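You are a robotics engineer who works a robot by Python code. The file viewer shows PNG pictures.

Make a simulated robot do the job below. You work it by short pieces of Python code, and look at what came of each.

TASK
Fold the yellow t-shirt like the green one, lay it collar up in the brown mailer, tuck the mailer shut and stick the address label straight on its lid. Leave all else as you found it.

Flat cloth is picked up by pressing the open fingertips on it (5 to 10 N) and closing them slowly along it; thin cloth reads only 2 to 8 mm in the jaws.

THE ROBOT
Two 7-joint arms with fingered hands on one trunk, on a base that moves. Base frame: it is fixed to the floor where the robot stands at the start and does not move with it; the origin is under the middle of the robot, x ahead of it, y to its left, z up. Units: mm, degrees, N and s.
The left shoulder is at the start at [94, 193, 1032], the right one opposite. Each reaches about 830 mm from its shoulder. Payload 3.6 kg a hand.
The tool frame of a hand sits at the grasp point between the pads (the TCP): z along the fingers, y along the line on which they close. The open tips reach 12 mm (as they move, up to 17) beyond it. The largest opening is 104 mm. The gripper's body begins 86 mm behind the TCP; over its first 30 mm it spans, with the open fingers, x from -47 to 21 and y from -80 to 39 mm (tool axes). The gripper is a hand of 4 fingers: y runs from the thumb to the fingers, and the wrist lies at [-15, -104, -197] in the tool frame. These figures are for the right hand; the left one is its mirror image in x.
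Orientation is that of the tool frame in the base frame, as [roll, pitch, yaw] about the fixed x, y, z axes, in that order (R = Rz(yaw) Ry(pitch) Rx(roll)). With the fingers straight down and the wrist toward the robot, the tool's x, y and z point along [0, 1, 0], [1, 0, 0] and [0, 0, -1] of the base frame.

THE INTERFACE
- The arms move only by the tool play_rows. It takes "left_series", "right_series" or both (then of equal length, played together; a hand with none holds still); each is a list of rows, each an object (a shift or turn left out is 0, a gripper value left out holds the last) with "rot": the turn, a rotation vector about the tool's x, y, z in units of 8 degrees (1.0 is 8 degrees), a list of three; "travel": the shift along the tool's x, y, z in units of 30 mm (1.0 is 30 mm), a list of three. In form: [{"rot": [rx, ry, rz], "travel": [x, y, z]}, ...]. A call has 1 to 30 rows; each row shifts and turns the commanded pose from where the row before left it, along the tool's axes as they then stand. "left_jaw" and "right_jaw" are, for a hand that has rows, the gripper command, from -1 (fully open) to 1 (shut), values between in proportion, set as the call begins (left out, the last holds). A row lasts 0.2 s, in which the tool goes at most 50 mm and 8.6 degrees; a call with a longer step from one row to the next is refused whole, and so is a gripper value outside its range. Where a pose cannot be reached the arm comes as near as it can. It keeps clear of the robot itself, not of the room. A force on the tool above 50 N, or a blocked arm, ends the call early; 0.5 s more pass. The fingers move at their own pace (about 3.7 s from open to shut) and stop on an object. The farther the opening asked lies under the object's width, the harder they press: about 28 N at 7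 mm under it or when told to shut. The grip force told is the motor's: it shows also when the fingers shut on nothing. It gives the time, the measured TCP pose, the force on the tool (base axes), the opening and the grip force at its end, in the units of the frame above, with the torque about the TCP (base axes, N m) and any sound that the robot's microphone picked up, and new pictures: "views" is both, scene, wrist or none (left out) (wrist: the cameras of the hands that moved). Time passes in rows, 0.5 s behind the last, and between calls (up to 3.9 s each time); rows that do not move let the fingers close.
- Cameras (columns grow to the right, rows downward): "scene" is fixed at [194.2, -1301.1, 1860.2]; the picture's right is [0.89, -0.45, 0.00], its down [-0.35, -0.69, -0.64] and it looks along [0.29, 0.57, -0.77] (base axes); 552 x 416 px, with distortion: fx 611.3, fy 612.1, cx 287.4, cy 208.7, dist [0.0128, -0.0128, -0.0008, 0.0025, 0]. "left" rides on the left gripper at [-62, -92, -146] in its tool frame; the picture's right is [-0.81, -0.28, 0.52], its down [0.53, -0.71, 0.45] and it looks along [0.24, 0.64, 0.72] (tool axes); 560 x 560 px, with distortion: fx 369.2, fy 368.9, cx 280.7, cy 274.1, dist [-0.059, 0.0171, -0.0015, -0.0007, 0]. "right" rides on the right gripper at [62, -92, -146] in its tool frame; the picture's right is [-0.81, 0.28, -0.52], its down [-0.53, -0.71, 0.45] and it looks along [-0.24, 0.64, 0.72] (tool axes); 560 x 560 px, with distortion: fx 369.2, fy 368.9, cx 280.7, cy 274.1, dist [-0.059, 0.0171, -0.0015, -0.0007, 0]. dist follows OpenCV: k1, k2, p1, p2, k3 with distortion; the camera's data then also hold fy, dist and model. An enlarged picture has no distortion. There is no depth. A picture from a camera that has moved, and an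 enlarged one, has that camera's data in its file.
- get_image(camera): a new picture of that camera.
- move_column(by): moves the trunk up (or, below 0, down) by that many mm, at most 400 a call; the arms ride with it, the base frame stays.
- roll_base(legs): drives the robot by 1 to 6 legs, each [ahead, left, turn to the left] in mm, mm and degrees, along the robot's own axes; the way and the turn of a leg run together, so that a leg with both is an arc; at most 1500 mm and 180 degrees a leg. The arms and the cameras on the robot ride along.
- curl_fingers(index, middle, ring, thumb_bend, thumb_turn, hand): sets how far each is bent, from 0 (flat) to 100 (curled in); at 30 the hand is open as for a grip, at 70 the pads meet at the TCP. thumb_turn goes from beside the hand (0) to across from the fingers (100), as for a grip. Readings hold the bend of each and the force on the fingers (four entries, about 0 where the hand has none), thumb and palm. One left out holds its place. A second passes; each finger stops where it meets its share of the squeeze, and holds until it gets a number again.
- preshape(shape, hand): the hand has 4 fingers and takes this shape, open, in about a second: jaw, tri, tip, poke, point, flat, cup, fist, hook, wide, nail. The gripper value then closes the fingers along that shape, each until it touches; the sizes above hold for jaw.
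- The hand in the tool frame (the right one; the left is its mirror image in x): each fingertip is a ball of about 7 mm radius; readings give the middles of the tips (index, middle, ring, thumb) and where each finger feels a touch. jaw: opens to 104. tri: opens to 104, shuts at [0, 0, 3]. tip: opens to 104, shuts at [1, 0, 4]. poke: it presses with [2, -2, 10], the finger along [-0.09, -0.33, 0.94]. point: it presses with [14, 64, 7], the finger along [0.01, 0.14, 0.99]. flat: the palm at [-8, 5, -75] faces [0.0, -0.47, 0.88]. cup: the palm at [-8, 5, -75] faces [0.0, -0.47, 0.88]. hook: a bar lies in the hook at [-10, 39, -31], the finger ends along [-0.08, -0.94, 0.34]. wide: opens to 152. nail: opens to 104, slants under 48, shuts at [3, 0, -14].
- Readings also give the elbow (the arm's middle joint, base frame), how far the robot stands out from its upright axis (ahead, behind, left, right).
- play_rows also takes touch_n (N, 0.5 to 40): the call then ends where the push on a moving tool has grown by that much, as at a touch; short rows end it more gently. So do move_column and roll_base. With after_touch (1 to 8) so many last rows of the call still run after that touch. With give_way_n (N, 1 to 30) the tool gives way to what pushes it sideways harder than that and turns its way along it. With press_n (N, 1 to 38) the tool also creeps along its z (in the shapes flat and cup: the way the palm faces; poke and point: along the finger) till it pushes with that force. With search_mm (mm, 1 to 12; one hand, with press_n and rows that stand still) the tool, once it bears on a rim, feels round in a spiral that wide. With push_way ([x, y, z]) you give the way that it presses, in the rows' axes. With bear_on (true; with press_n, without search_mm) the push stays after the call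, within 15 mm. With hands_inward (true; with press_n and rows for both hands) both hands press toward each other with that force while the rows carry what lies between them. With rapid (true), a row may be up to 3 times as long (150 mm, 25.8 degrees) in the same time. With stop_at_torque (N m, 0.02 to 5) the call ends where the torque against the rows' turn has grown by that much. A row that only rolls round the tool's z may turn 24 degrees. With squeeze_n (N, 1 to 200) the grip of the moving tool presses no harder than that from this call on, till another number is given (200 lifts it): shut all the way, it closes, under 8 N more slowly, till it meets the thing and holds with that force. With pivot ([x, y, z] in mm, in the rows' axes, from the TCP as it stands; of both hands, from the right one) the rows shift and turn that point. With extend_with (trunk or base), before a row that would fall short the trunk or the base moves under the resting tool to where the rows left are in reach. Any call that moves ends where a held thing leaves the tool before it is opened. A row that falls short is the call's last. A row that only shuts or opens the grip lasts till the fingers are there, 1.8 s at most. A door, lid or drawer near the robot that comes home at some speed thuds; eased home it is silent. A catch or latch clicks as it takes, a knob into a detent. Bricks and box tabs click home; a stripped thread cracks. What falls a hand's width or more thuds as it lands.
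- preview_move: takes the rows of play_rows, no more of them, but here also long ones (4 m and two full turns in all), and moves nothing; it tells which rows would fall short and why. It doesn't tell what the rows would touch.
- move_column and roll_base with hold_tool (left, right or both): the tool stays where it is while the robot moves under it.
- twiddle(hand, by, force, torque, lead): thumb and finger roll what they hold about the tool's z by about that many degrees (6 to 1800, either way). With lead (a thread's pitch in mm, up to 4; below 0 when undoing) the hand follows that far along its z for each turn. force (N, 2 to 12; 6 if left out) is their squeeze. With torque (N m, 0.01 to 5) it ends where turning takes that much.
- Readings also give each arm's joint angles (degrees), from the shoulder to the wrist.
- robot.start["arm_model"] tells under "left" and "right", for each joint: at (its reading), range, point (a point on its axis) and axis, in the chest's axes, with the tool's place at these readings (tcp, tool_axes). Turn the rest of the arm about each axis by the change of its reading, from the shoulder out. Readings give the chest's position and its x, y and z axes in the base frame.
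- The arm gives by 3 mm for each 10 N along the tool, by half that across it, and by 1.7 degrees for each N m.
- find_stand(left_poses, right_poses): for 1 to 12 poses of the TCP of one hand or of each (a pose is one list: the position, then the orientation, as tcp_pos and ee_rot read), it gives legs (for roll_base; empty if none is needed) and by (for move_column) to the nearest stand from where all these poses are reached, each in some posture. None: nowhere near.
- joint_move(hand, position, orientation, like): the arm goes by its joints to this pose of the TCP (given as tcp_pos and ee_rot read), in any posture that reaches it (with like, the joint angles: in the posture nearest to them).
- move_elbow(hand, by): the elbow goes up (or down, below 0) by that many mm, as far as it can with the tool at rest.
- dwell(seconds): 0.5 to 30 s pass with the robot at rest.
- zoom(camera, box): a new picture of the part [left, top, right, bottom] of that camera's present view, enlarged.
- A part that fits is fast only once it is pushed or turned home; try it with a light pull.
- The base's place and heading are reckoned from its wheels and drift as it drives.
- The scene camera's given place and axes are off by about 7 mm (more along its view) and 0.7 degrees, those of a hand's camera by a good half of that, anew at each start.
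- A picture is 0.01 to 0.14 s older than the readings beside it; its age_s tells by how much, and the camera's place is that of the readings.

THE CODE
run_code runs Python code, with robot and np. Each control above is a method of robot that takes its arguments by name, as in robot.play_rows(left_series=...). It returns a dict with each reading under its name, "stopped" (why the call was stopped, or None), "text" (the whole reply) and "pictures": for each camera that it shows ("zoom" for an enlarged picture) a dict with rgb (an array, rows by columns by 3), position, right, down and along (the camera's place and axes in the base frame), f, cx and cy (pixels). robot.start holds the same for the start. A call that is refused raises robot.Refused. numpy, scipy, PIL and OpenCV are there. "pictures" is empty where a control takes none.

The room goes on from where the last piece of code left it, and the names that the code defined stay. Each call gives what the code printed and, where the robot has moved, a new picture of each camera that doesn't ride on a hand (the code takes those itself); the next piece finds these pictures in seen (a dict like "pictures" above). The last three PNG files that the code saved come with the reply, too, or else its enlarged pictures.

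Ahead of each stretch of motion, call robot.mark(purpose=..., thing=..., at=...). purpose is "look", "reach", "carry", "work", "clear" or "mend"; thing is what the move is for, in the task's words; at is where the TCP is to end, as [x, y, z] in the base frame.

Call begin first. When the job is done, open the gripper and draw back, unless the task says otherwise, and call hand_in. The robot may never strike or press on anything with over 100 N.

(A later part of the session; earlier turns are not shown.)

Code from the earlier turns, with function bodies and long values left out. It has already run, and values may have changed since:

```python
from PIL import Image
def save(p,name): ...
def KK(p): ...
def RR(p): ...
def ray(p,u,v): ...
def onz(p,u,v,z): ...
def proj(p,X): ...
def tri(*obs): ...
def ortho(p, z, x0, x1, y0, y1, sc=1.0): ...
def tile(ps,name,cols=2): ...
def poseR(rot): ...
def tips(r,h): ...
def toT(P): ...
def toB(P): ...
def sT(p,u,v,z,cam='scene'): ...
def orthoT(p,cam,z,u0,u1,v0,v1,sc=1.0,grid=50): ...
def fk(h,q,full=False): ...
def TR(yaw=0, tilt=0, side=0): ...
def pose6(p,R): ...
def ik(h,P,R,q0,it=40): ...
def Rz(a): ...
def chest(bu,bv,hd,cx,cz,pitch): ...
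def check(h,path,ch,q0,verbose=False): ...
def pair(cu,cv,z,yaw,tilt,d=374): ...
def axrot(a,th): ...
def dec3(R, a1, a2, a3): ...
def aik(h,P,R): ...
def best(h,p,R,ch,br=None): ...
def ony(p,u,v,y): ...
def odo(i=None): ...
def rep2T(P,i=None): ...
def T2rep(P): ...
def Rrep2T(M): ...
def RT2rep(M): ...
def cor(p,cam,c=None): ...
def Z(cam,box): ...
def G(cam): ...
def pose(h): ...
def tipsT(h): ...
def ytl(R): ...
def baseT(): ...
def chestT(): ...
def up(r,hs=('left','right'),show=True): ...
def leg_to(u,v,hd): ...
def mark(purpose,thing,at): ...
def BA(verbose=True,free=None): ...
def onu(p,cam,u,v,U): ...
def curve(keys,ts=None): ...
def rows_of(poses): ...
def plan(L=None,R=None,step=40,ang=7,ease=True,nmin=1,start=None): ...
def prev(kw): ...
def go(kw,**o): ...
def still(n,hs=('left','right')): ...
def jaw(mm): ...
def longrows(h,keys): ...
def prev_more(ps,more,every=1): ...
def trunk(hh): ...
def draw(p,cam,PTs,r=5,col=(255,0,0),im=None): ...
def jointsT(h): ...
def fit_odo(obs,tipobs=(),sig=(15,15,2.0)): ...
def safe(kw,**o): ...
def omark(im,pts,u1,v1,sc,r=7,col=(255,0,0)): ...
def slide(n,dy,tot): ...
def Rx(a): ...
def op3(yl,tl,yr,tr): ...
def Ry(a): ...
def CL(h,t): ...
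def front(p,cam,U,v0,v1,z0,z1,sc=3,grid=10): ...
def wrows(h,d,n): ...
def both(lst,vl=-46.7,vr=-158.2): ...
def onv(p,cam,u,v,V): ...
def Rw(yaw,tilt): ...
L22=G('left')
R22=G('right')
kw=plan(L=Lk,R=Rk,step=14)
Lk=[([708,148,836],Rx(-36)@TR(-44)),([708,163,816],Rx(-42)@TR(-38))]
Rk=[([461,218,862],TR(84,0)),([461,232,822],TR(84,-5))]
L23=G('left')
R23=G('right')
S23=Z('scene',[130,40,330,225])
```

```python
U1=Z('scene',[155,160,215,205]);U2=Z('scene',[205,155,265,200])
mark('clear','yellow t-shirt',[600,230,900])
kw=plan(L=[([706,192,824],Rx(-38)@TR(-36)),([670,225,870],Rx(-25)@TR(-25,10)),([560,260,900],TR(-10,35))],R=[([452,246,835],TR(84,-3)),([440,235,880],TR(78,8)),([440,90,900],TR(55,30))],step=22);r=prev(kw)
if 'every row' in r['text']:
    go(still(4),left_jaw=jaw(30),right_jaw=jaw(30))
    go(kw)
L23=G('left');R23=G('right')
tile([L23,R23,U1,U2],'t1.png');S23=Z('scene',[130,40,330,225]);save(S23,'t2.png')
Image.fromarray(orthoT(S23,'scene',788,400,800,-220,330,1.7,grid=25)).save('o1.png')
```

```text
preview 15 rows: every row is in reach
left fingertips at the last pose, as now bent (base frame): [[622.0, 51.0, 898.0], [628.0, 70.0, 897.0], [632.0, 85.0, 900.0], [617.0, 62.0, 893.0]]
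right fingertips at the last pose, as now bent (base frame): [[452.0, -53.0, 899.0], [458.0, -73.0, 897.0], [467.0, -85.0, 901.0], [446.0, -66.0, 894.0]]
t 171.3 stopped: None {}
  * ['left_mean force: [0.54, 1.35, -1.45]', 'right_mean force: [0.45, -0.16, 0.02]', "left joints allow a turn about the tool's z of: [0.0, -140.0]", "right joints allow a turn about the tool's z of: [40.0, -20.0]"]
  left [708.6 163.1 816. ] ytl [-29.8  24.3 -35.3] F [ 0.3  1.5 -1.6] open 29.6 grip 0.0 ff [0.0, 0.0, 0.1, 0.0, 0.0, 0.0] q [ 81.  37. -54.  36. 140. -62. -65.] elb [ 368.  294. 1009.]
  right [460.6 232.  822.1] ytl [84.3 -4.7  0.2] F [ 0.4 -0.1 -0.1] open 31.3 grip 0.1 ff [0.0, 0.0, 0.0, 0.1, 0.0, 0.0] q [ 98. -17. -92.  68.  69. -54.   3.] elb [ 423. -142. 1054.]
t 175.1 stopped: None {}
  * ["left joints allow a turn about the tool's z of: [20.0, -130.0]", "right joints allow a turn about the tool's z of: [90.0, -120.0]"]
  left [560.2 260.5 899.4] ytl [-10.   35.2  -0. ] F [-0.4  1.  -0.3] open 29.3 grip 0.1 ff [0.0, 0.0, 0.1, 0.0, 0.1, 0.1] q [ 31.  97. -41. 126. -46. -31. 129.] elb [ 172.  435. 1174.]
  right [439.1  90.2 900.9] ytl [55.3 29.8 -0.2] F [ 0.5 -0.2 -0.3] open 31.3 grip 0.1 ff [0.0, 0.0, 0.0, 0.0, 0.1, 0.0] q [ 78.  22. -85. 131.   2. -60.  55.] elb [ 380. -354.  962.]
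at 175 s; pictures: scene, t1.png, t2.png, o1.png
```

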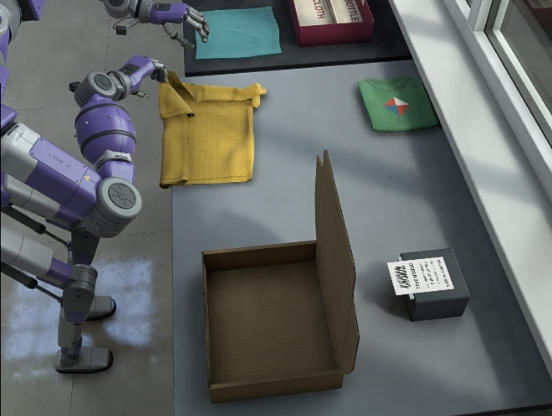

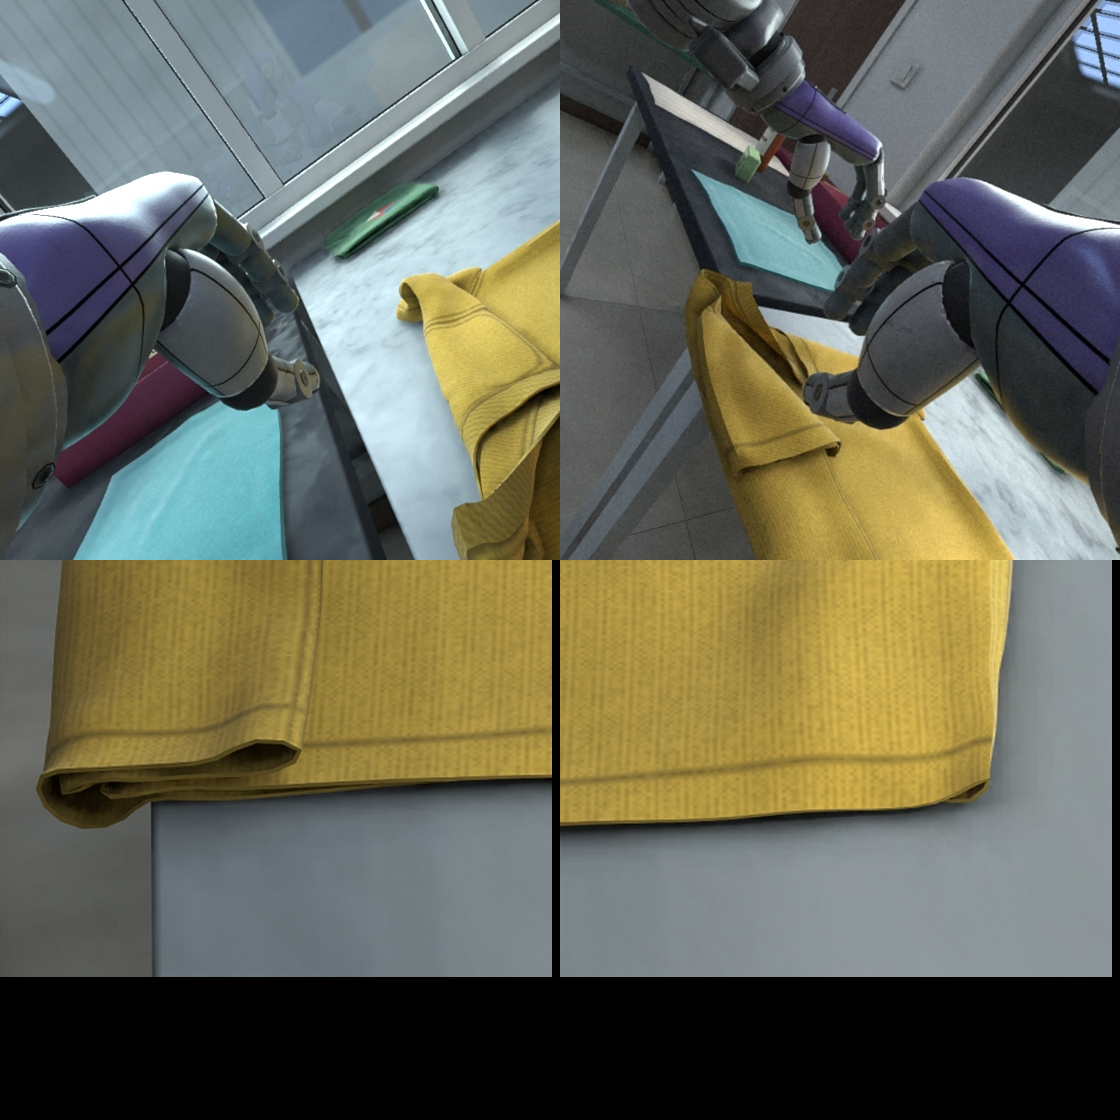

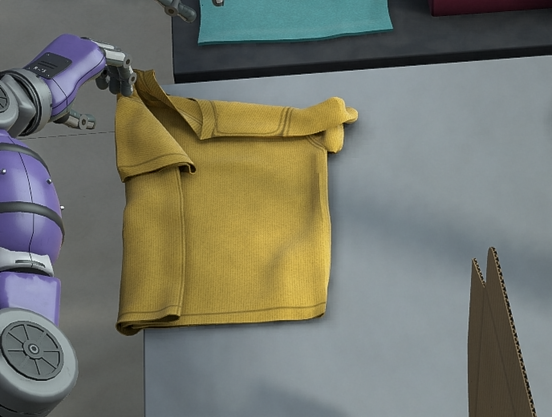

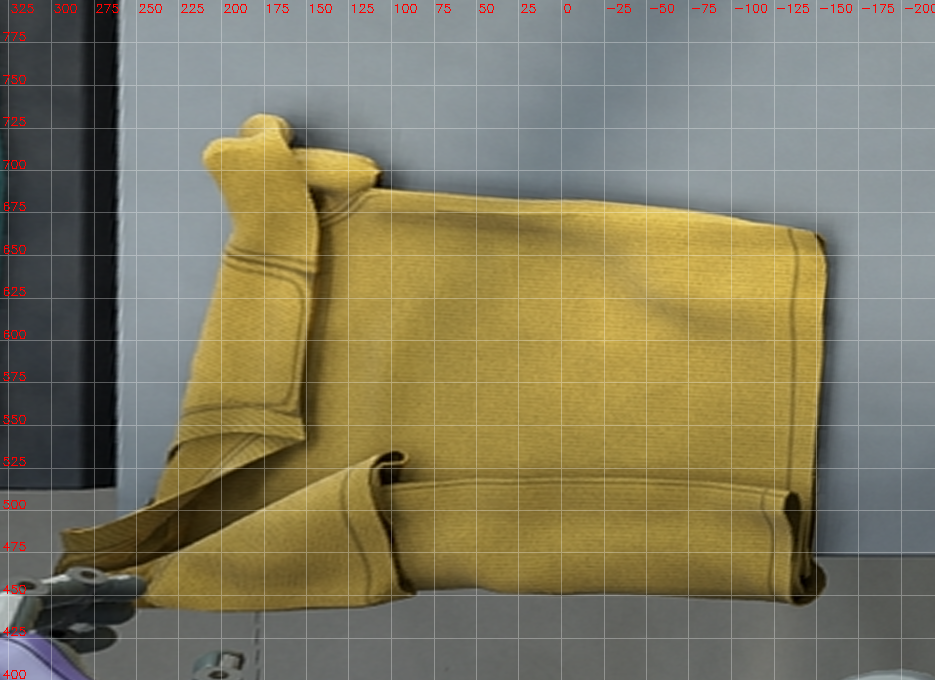

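```python
mark('mend','yellow t-shirt',[455,225,800])
kw=plan(L=[([470,255,900],TR(-5,48)),([415,240,870],TR(0,58)),([412,228,802],TR(0,63))],R=[([425,0,890],TR(35,45)),([415,-95,850],TR(12,58)),([415,-122,797],TR(0,63))],step=30)
safe(kw,left_jaw=jaw(44),right_jaw=jaw(44))
L24=G('left');R24=G('right');V1=Z('left',[230,200,460,430]);V2=Z('scene',[145,55,225,135])
gam=lambda p:(255*(p['rgb']/255.)**0.7)
tile([L24,R24,gam(V1),V2],'t1.png')
tile([front(L24,'left',452,60,300,740,860,3.5),front(R24,'right',452,-190,50,740,860,3.5)],'t2.png',cols=1)
```

```text
t 177.6 stopped: None {}
  * ["left joints allow a turn about the tool's z of: [120.0, -130.0]", "right joints allow a turn about the tool's z of: [110.0, -260.0]"]
  left [411.6 227.7 802.4] ytl [-0.  63.1 -0.2] F [-0.5  1.6 -0.6] open 42.3 grip 0.0 ff [0.0, 0.0, 0.0, 0.1, 0.0, 0.0] q [ 22.  72. -74. 113. -96. -88. 139.] elb [ 143.  410. 1031.]
  right [ 414.8 -121.9  797.3] ytl [-0.8 63.3  0.4] F [ 0.1 -0.3 -1.2] open 43.8 grip 0.1 ff [0.0, 0.0, 0.0, 0.0, 0.0, 0.0] q [ 31.  33. -85. 111. -96. -88. 103.] elb [ 165. -410.  880.]
at 178 s; pictures: scene, t1.png, t2.png
```

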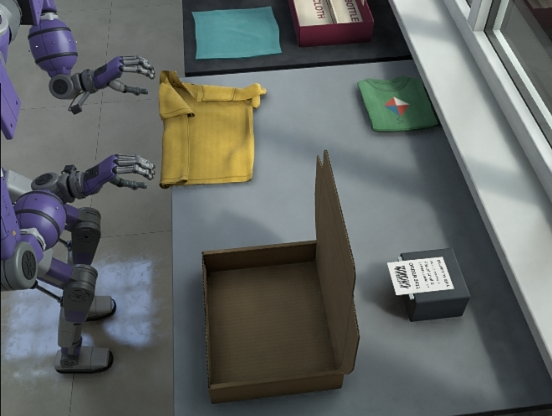

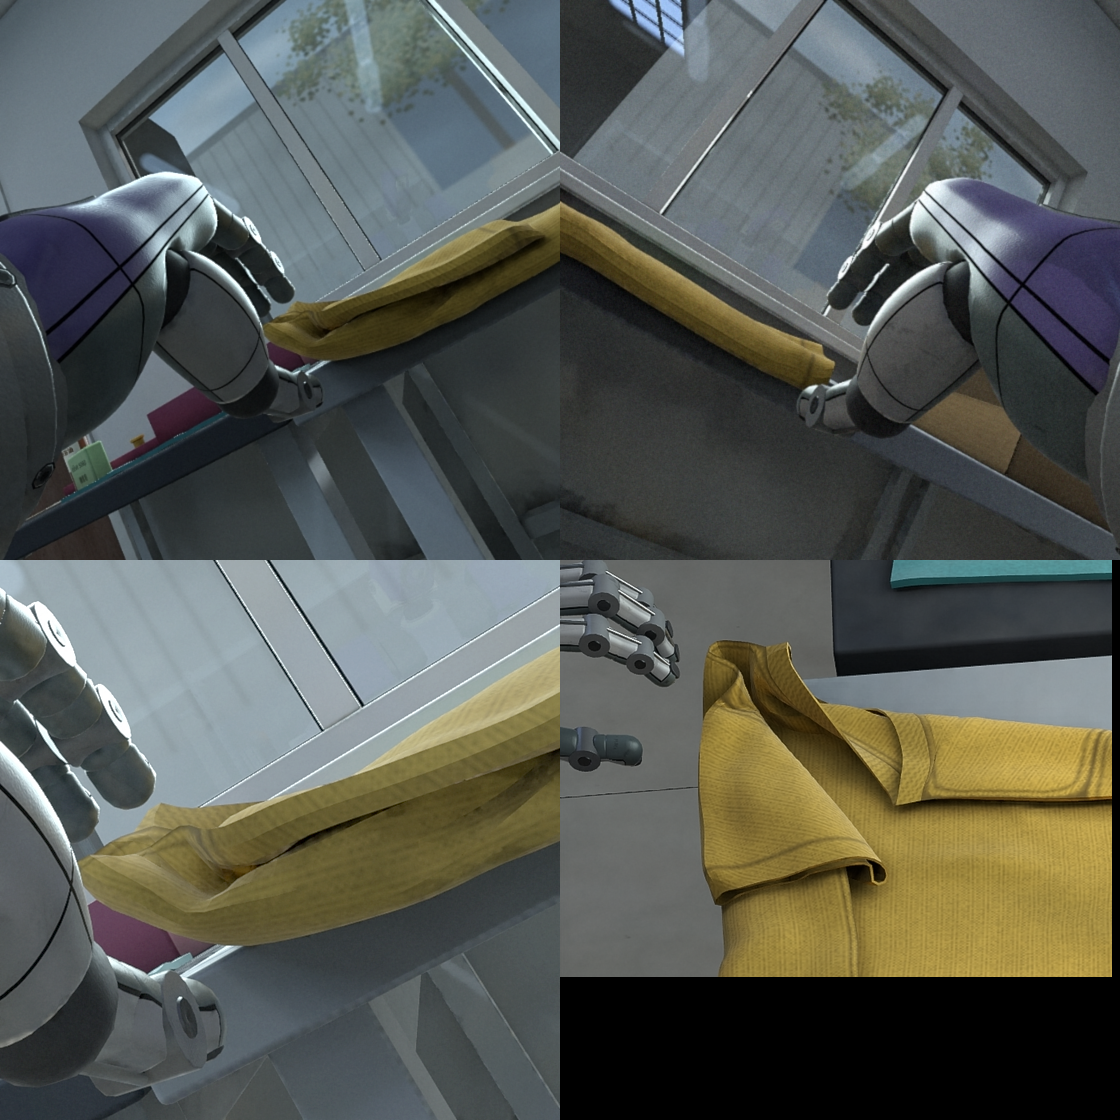

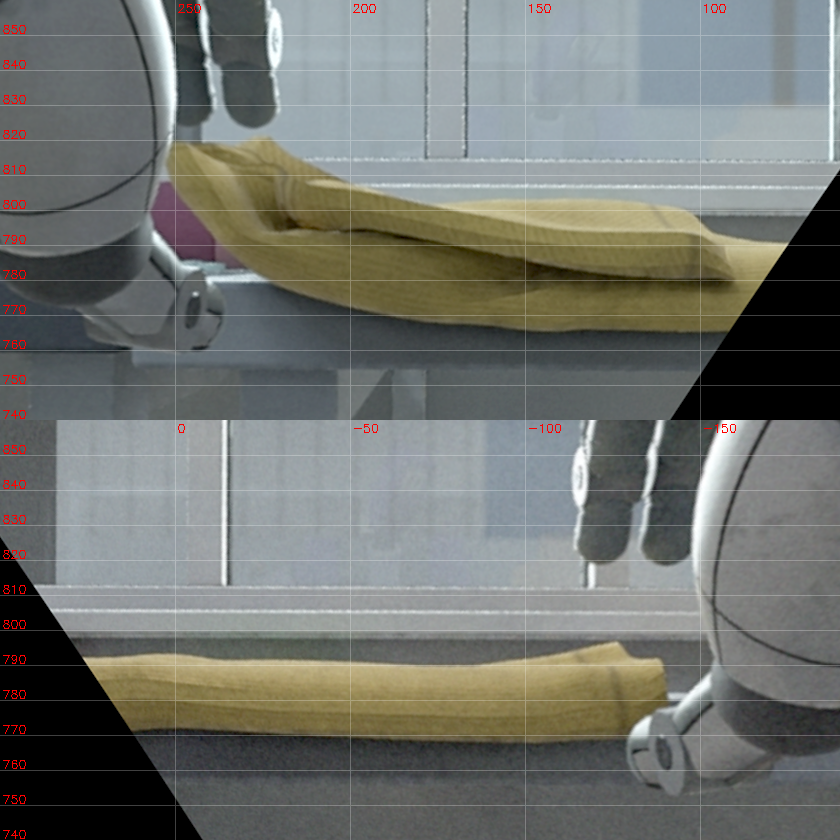

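```python
for a,b in (((84,866),(709,646)),((160,805),(789,647)),((218,828),(741,672))):
    X,e=tri((cor(V1,'left'),a[0],a[1]-560),(cor(V2,'scene'),b[0]-560,b[1]-560));print(toT(X),e)
V3=Z('right',[190,310,300,420]);V4=Z('scene',[155,160,215,205]);tile([gam(V3),V4],'t1.png')
for h in('left','right'): print(tipsT(h))
print(sT(V4,38,222,780),sT(V2,700-560,770-560,790),proj(cor(V2,'scene'),toB(tipsT('left'))))
```

```text
[451.8 251.2 818.9] [1.9 1.9]
[494.1 234.7 827.9] [0.8 0.8]
[469.6 221.8 815.7] [7.7 7.7]
[[428.3 221.7 826.3]
 [429.  239.2 826. ]
 [424.7 256.1 827.4]
 [400.2 227.6 774.8]]
[[ 432.3 -116.6  821.9]
 [ 431.3 -132.6  821. ]
 [ 428.2 -149.6  824.2]
 [ 404.3 -121.6  769.2]]
[ 443.  -130.7  780. ] [442.1 188.9 790. ] [[102.4 116.4]
 [104.2  96. ]
 [ 96.   74.6]
 [ 65.5 192.4]]
at 178 s; pictures: t1.png
```

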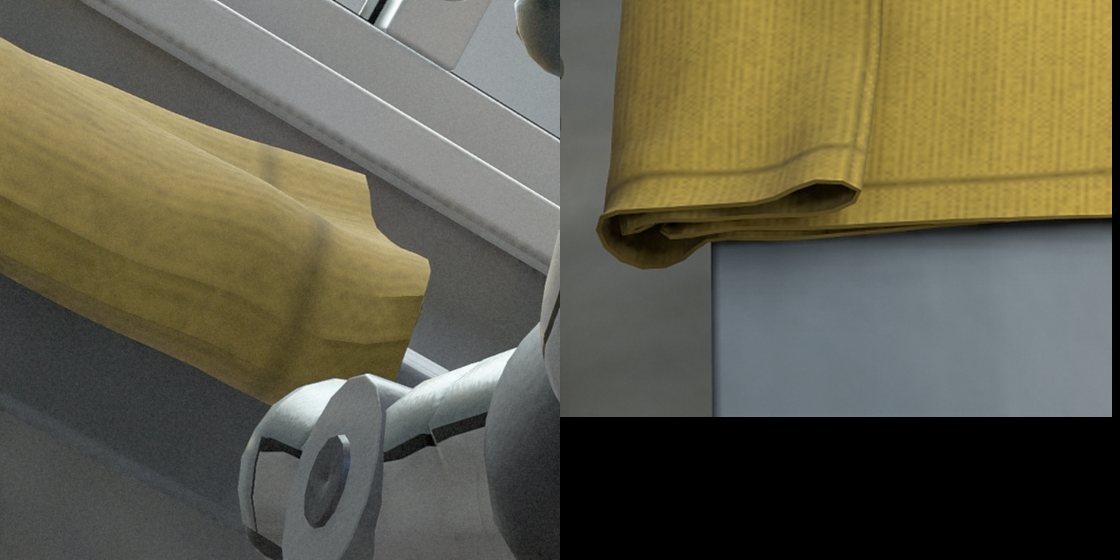

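```python
safe(plan(L=[([435,242,809],TR(0,63)),([462,243,810],TR(0,63))],R=[([432,-113,785],TR(0,63)),([455,-112,785],TR(0,63))],step=12))
go(still(10),left_jaw=1,right_jaw=1)
for h in('left','right'): print(tipsT(h))
safe(plan(L=[([468,245,850],TR(0,60)),([505,240,905],TR(0,55))],R=[([460,-118,835],TR(0,60)),([505,-132,905],TR(0,55))],step=16))
L24=G('left');R24=G('right');tile([L24,R24],'t1.png');save(Z('scene',[130,0,330,200]),'t2.png')
```

```text
t 179.1 stopped: None {}
  * ["left joints allow a turn about the tool's z of: [200.0, -210.0]", "right joints allow a turn about the tool's z of: [120.0, -270.0]"]
  left [462.1 243.5 809.4] ytl [ 0.3 62.8 -0. ] F [-0.9  1.5 -0.5] open 42.3 grip 0.2 ff [0.0, 0.0, 0.0, 0.1, 0.0, 0.1] q [ 27.  73. -70. 112. -90. -82. 141.] elb [ 155.  411. 1037.]
  right [ 454.8 -112.4  784.1] ytl [ 0.7 62.6 -0.7] F [ 0.6 -0.4 -1.1] open 43.8 grip 0.2 ff [0.1, 0.0, 0.0, 0.0, 0.0, 0.1] q [ 35.  31. -83. 107. -91. -84. 104.] elb [ 187. -398.  876.]
t 183.3 stopped: None {}
  * ['left_mean force: [-0.26, 1.59, -0.43]', 'right_mean force: [-0.18, -0.2, -0.66]', "left joints allow a turn about the tool's z of: [200.0, -210.0]", "right joints allow a turn about the tool's z of: [120.0, -270.0]"]
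  left [461.8 243.4 809.5] ytl [ 0.4 62.8 -0. ] F [-0.7  1.5 -0.4] open 0.0 grip 28.1 ff [0.1, 0.0, 0.0, 0.1, 0.0, 0.1] q [ 27.  73. -71. 112. -90. -82. 141.] elb [ 155.  411. 1037.]
  right [ 454.1 -112.3  784.6] ytl [ 0.7 62.7 -0.7] F [-0.8 -0.2 -0.6] open 0.0 grip 28.4 ff [0.1, 0.0, 0.1, 0.0, 0.0, 0.1] q [ 35.  31. -83. 107. -91. -84. 104.] elb [ 187. -398.  876.]
[[469.1 235.6 812.6]
 [467.6 254.4 810.3]
 [462.7 271.4 808.9]
 [463.  243.8 802.4]]
[[ 461.2 -106.1  787.3]
 [ 457.9 -126.   782.1]
 [ 453.7 -140.4  785. ]
 [ 453.9 -111.2  774.6]]
t 185.7 stopped: None {}
  * ["left joints allow a turn about the tool's z of: [230.0, -70.0]", "right joints allow a turn about the tool's z of: [120.0, -60.0]"]
  left [505.5 240.  905.4] ytl [-0.4 55.1  0.2] F [-0.3  0.7 -0.4] open 0.0 grip 28.2 ff [0.0, 0.0, 0.1, 0.1, 0.0, 0.1] q [ 33.  89. -63. 133. -70. -69. 132.] elb [ 166.  434. 1128.]
  right [ 504.8 -132.1  905.2] ytl [-0.2 55.3  0.5] F [ 0.7  0.2 -1.2] open 0.0 grip 27.9 ff [0.0, 0.0, 0.0, 0.1, 0.0, 0.1] q [ 43.  37. -73. 135. -66. -80.  79.] elb [ 225. -431.  902.]
at 186 s; pictures: scene, t1.png, t2.png
```

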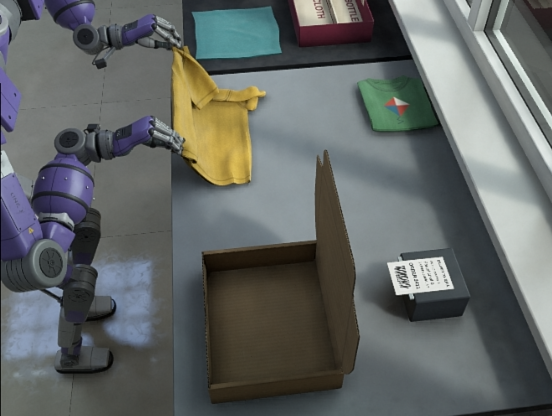

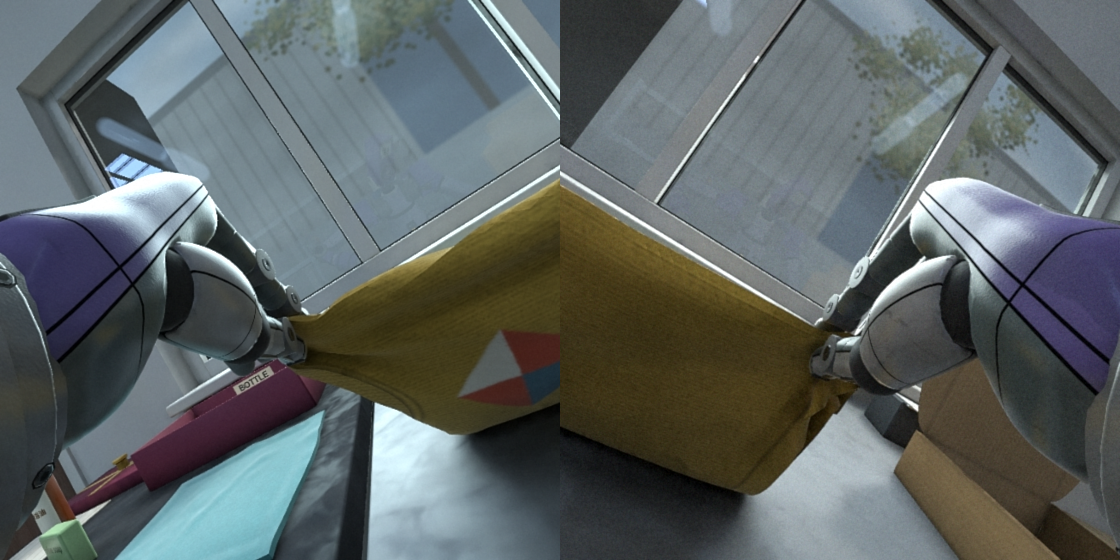

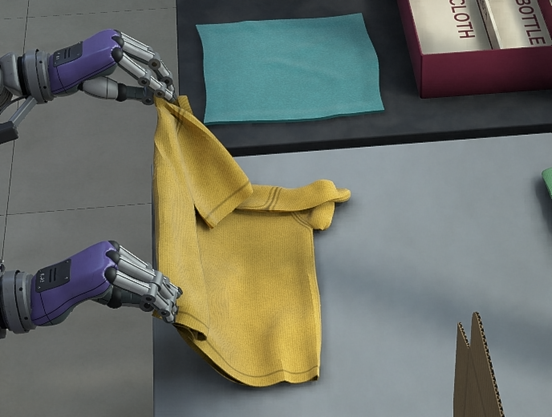

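```python
K=[pair(570,35,985,0,50,376),pair(660,10,1085,0,47,379),pair(760,-10,1140,0,45,380),pair(840,-12,1132,0,45,380)]
safe(plan(L=[k[0] for k in K],R=[k[1] for k in K],step=22))
L25=G('left');R25=G('right');tile([L25,R25],'t1.png');save(Z('scene',[180,0,380,170]),'t2.png')
```

```text
t 190.5 stopped: None {}
  * ["left joints allow a turn about the tool's z of: [30.0, -120.0]", "right joints allow a turn about the tool's z of: [110.0, -100.0]"]
  left [ 840.6  177.8 1130.5] ytl [-0.2 44.9  0.3] F [-0.7  0.1 -0.4] open 0.0 grip 28.0 ff [0.1, 0.0, 0.1, 0.1, 0.1, 0.0] q [ 98.  42. -48.  85.  22. -46.  43.] elb [ 389.  315. 1086.]
  right [ 841.7 -202.9 1130.2] ytl [-0.1 44.7 -0.1] F [ 0.7  1.1 -1.1] open 0.0 grip 28.0 ff [0.0, 0.0, 0.0, 0.0, 0.1, 0.0] q [ 95.  24. -43.  86.   7. -58.  44.] elb [ 429. -373. 1057.]
at 192 s; pictures: scene, t1.png, t2.png
```

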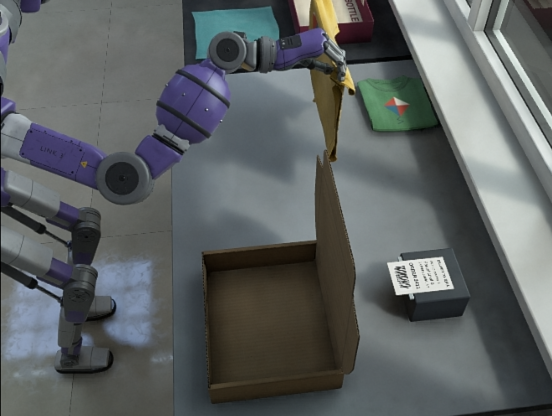

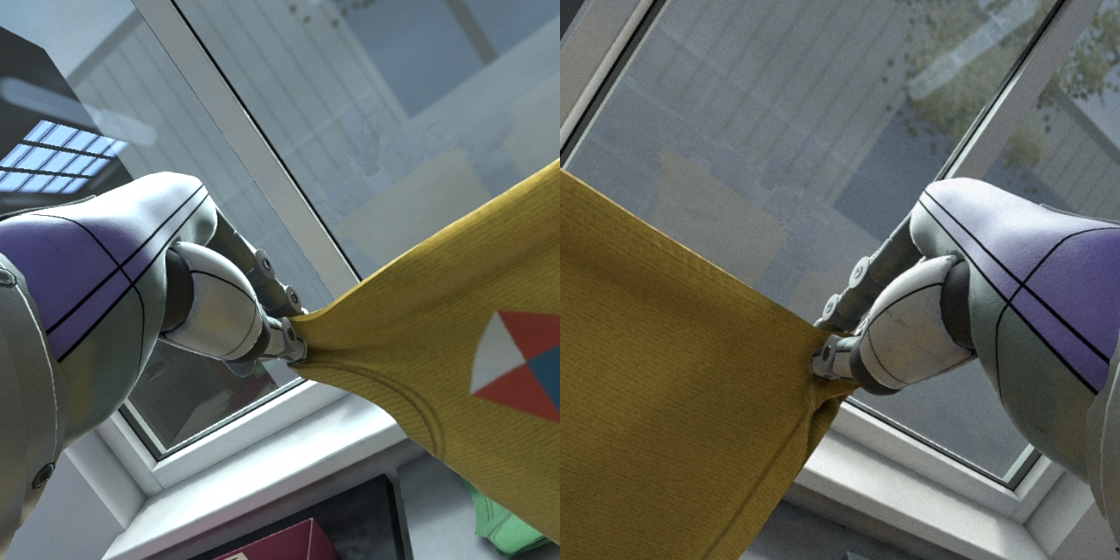

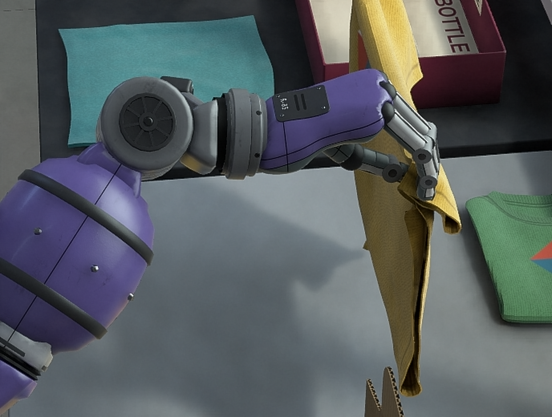

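```python
K=[pair(790,-12,1100,0,45,380),pair(720,-12,1050,0,45,380),pair(640,-12,980,0,45,380)]
safe(plan(L=[k[0] for k in K],R=[k[1] for k in K],step=18))
L25=G('left');R25=G('right');tile([L25,R25],'t1.png');save(Z('scene',[180,0,330,170]),'t2.png')
```

```text
t 195.8 stopped: None {}
  * ["left joints allow a turn about the tool's z of: [40.0, -140.0]", "right joints allow a turn about the tool's z of: [120.0, -310.0]"]
  left [638.8 176.8 981.1] ytl [ 0.3 45.  -0.6] F [-0.6  0.3 -0.4] open 0.0 grip 28.5 ff [0.0, 0.1, 0.0, 0.0, 0.0, 0.0] q [ 54.  68. -40. 131. -11. -53.  80.] elb [ 228.  404. 1042.]
  right [ 640.  -202.2  979.7] ytl [-0.2 45.  -0. ] F [ 0.6  0.6 -0.8] open 0.0 grip 28.2 ff [0.0, 0.1, 0.1, 0.1, 0.1, 0.0] q [ 58.  42. -45. 132. -18. -71.  63.] elb [ 292. -454.  950.]
at 197 s; pictures: scene, t1.png, t2.png
```

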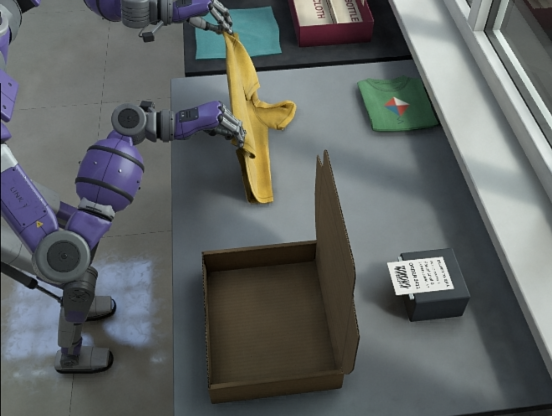

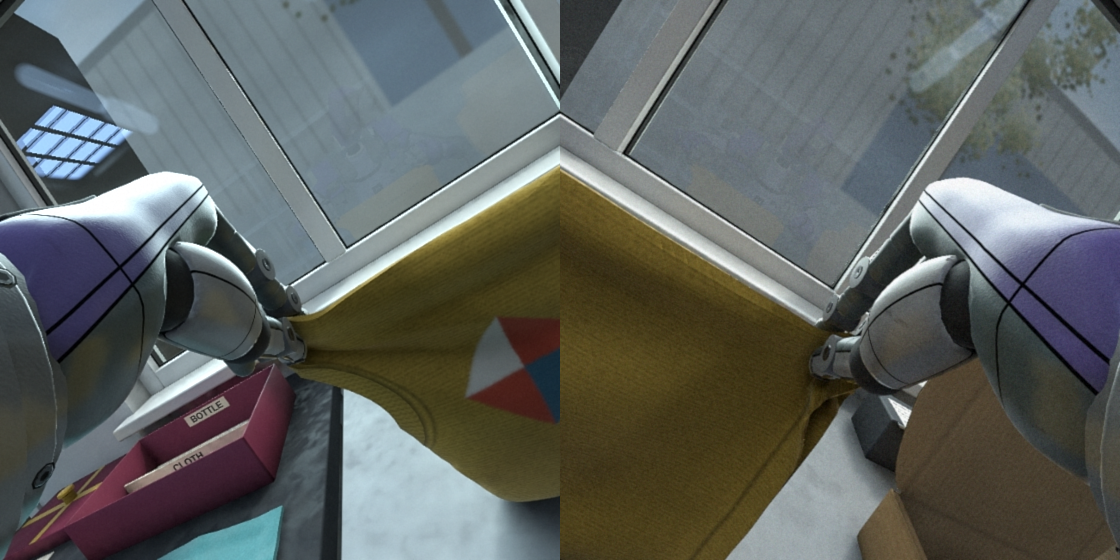

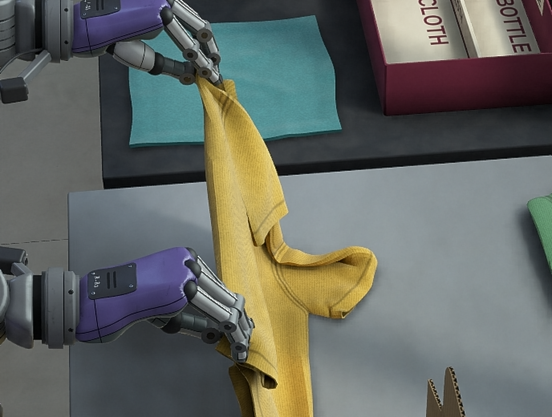

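```python
kw=plan(L=[([615,178,962],TR(25,42)),([595,178,945],TR(45,40))],R=[([615,-202,962],TR(0,45)),([595,-202,945],TR(0,45))],step=18,ang=6)
safe(kw)
L25=G('left');R25=G('right');tile([L25,R25],'t1.png');save(Z('scene',[170,0,320,170]),'t2.png')
```

```text
t 199.0 stopped: None {}
  * ["left joints allow a turn about the tool's z of: [320.0, -90.0]", "right joints allow a turn about the tool's z of: [110.0, -310.0]"]
  left [595.  177.6 944.7] ytl [45.  40.2  0.4] F [-0.9 -1.1  0.6] open 0.0 grip 27.9 ff [0.0, 0.0, 0.0, 0.1, 0.0, 0.0] q [  56.   32.  -45.  126.  -39. -111.   66.] elb [296. 269. 920.]
  right [ 594.7 -202.   944.8] ytl [ 0.2 44.9  0.1] F [ 0.6  1.5 -0.8] open 0.0 grip 28.2 ff [0.0, 0.0, 0.0, 0.0, 0.0, 0.0] q [ 48.  44. -47. 137. -27. -70.  67.] elb [ 250. -467.  939.]
at 200 s; pictures: scene, t1.png, t2.png
```

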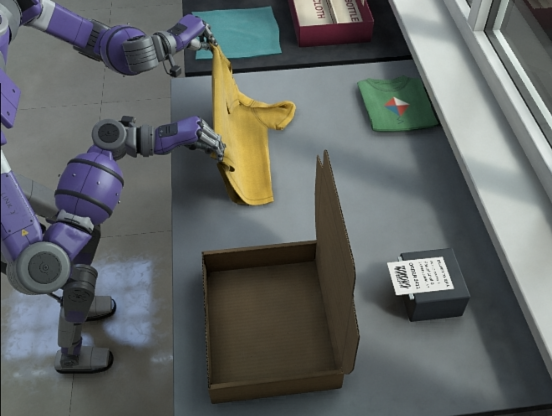

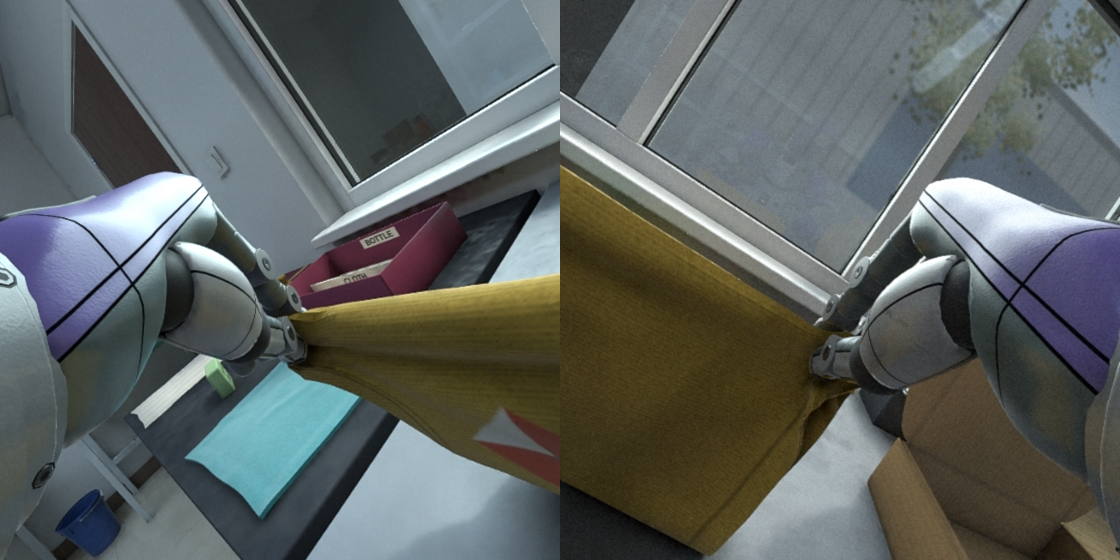

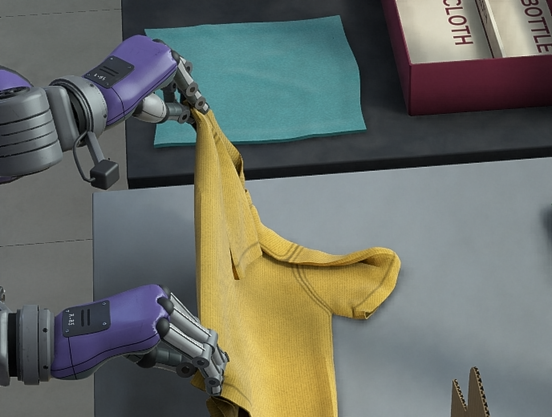

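```python
kw=plan(L=[([545,178,895],TR(25,45)),([505,178,848],TR(10,52)),([478,178,804],TR(0,57))],R=[([545,-202,895],TR(0,48)),([505,-202,848],TR(0,52)),([478,-202,804],TR(0,57))],step=16,ang=6)
safe(kw)
S26=Z('scene',[140,50,340,230]);save(S26,'t1.png')
kw={h+'_series':wrows(h,[-2,0,3],1)+wrows(h,[-7,0,5],3)+wrows(h,[-14,0,2],2)+wrows(h,[-18,0,4],2) for h in('left','right')}
safe(kw,left_jaw=jaw(26),right_jaw=jaw(26))
S26=Z('scene',[140,50,340,230]);save(S26,'t2.png')
Image.fromarray(orthoT(S26,'scene',787,400,850,-260,300,1.7,grid=25)).save('o1.png')
```

```text
t 202.5 stopped: None {}
  * ["left joints allow a turn about the tool's z of: [100.0, -200.0]", "right joints allow a turn about the tool's z of: [120.0, -270.0]"]
  left [477.9 178.1 803.2] ytl [ 0.  57.  -0.2] F [-0.6  0.8 -0.7] open 0.0 grip 28.2 ff [0.0, 0.0, 0.0, 0.0, 0.0, 0.0] q [ 13.  62. -50. 119. -87. -66. 126.] elb [124. 388. 992.]
  right [ 478.1 -202.2  804.6] ytl [ 0.5 57.  -0.4] F [ 0.7  0.3 -0.9] open 0.0 grip 28.2 ff [0.0, 0.0, 0.1, 0.0, 0.1, 0.0] q [ 22.  45. -60. 120. -86. -68. 106.] elb [ 138. -465.  917.]
t 204.7 stopped: None {}
  * ["left joints allow a turn about the tool's z of: [100.0, -120.0]", "right joints allow a turn about the tool's z of: [110.0, -100.0]"]
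  left [437.6 178.5 817.8] ytl [-0. 57. -0.] F [-0.6  1.2 -0.4] open 27.8 grip 0.1 ff [0.0, 0.0, 0.0, 0.1, 0.0, 0.0] q [  8.  67. -53. 124. -90. -73. 126.] elb [ 117.  400. 1015.]
  right [ 437.2 -203.   818.8] ytl [ 0.5 56.9 -0.4] F [ 0.8 -0.1 -0.8] open 25.8 grip 0.0 ff [0.0, 0.0, 0.1, 0.0, 0.0, 0.0] q [ 16.  47. -62. 126. -90. -71. 104.] elb [ 116. -475.  928.]
at 205 s; pictures: scene, t1.png, t2.png, o1.png
```

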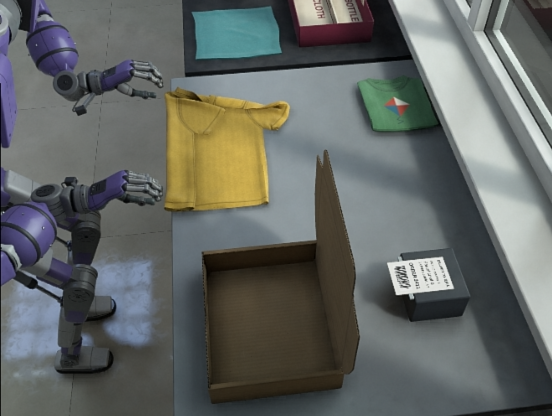

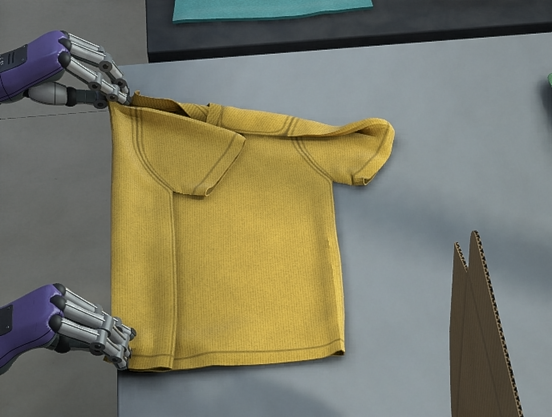

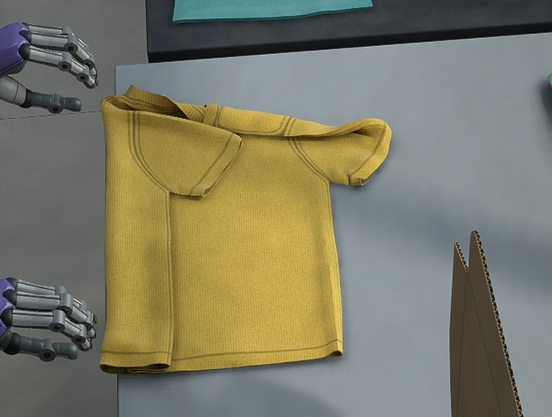

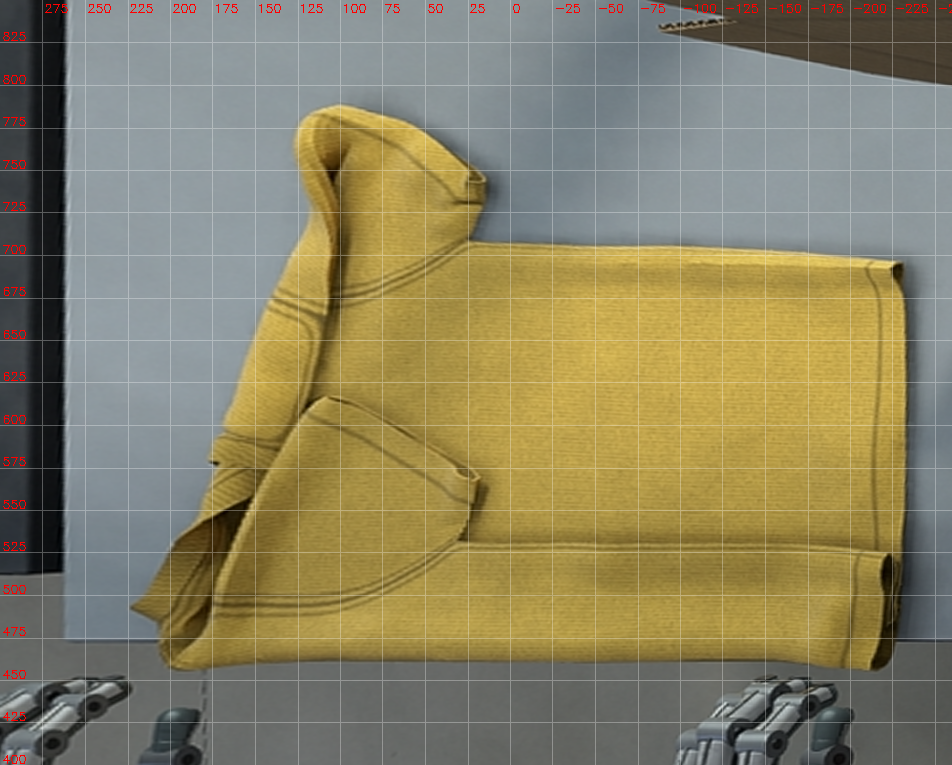

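```python
mark('mend','yellow t-shirt',[682,208,798])
safe(plan(L=[([445,172,862],TR(-3,55)),([570,120,858],TR(-42,22)),([643,88,822],TR(-72,0)),([645,90,797.5],TR(-72,0))],
          R=[([445,-203,858],TR(0,55)),([580,-203,858],TR(0,25)),([680,-203,835],TR(0,2)),([688,-203,824],TR(0,0))],step=30),left_jaw=jaw(16),right_jaw=jaw(38))
print(tipsT('left'))
safe(plan(L=[([665,152,798],TR(-72,0)),([683,208,800],TR(-72,0)),([688,222,835],TR(-66,0))],step=12))
L27=G('left');R27=G('right');tile([L27,R27],'t1.png')
S27=Z('scene',[140,50,340,230]);save(S27,'t2.png')
Image.fromarray(orthoT(S27,'scene',787,400,850,-260,300,1.7,grid=25)).save('o1.png')
```

```text
t 209.2 stopped: None {}
  * ["left joints allow a turn about the tool's z of: [60.0, -20.0]", "right joints allow a turn about the tool's z of: [110.0, -110.0]"]
  left [645.   89.1 798.2] ytl [-71.8   0.4   0.1] F [0.1 0.3 0.2] open 15.7 grip 0.1 ff [0.1, 0.1, 0.0, 0.0, 0.0, 0.1] q [ 107.   44. -101.   77.  119.  -43.  -57.] elb [ 388.  321. 1100.]
  right [ 688.5 -203.9  824.6] ytl [-0.2  0.3  0. ] F [-0.   0.6 -0.4] open 36.8 grip 0.0 ff [0.0, 0.1, 0.1, 0.0, 0.0, 0.0] q [ 72.  29. -46.  94.  24. -78.  42.] elb [ 361. -395.  963.]
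[[643.6  72.2 794.8]
 [660.4  77.6 794.7]
 [675.6  83.4 799. ]
 [639.9 104.1 795.2]]
t 212.6 stopped: None {}
  * ["left joints allow a turn about the tool's z of: [20.0, -30.0]"]
  left [688.  222.6 835.1] ytl [-66.2  -0.1  -0.2] F [-0.1 -0.1 -0.3] open 15.7 grip 0.1 ff [0.0, 0.0, 0.1, 0.1, 0.1, 0.0] q [108.  47. -95.  54. 128. -60. -74.] elb [ 382.  330. 1108.]
at 213 s; pictures: scene, t1.png, t2.png, o1.png
```

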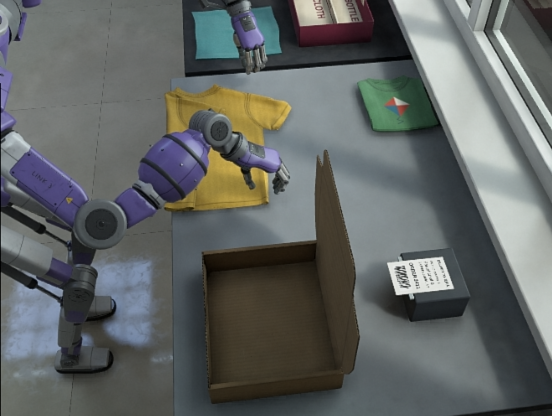

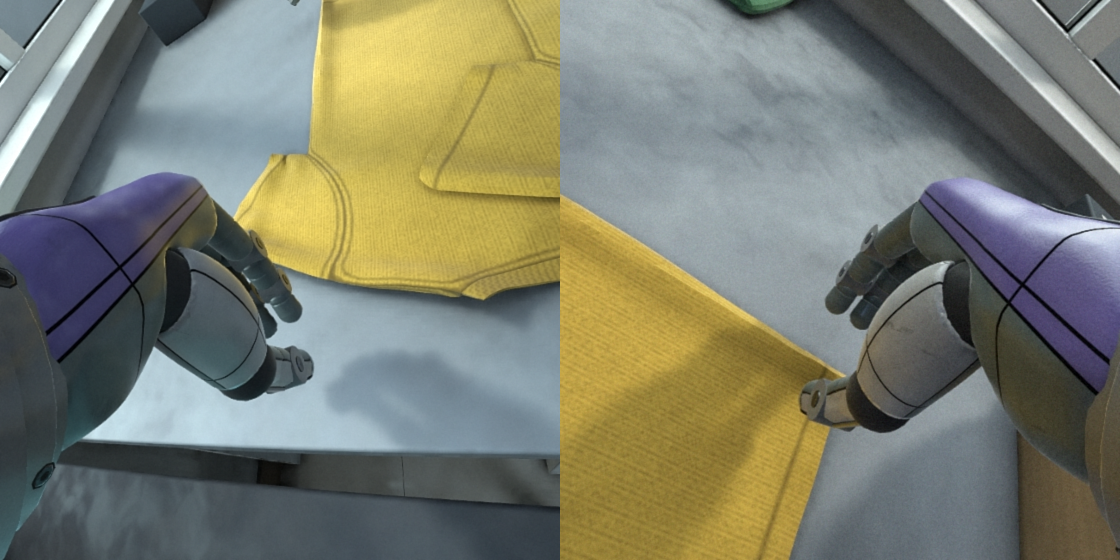

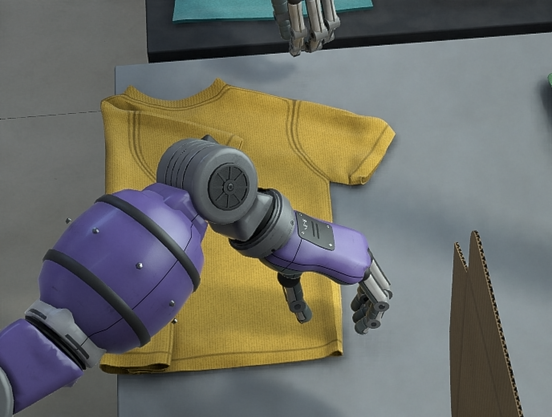

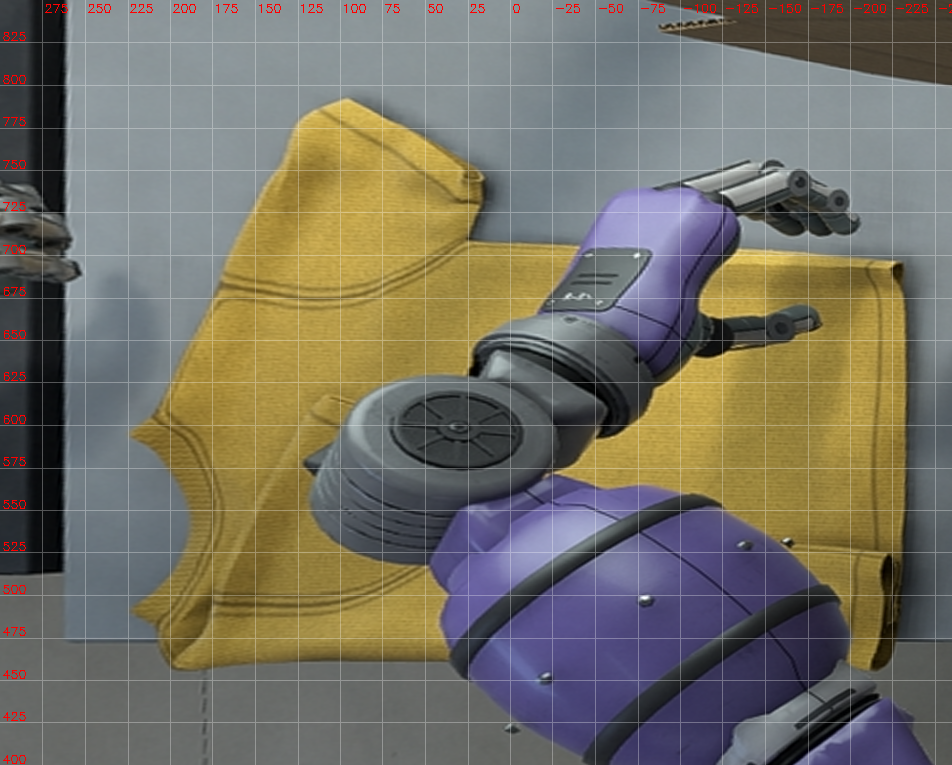

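```python
W1=Z('left',[400,200,560,360])
mark('reach','yellow t-shirt',[752,90,793])
safe(plan(L=[([725,150,850],TR(-35,0)),([752,90,820],TR(0,0))],R=[([688,-203,824],TR(0,-1)),([689,-203,820],TR(0,-2))],step=30),left_jaw=jaw(38),right_jaw=jaw(30))
L28=G('left');R28=G('right')
tile([omark(orthoT(L28,'left',784,600,860,-40,220,2.15),tipsT('left'),860,220,2.15),omark(orthoT(R28,'right',786,560,820,-300,-40,2.15),tipsT('right'),820,-40,2.15),W1,L28],'t2.png')
```

```text
t 214.9 stopped: None {}
  * ["left joints allow a turn about the tool's z of: [20.0, -80.0]", "right joints allow a turn about the tool's z of: [100.0, -100.0]"]
  left [752.8  89.7 820. ] ytl [ 0.1 -0.   0.4] F [-0.   0.1 -0.1] open 37.4 grip 0.1 ff [0.0, 0.0, 0.0, 0.0, 0.0, 0.0] q [ 120.   29. -120.   73.   61.  -40.   67.] elb [ 436.  252. 1147.]
  right [ 688.7 -202.7  819.5] ytl [-0.2 -2.3 -0.1] F [0.5 0.3 0. ] open 30.2 grip 0.0 ff [0.0, 0.1, 0.1, 0.0, 0.1, 0.0] q [ 73.  28. -46.  91.  26. -79.  41.] elb [ 366. -389.  965.]
at 215 s; pictures: scene, t2.png
```

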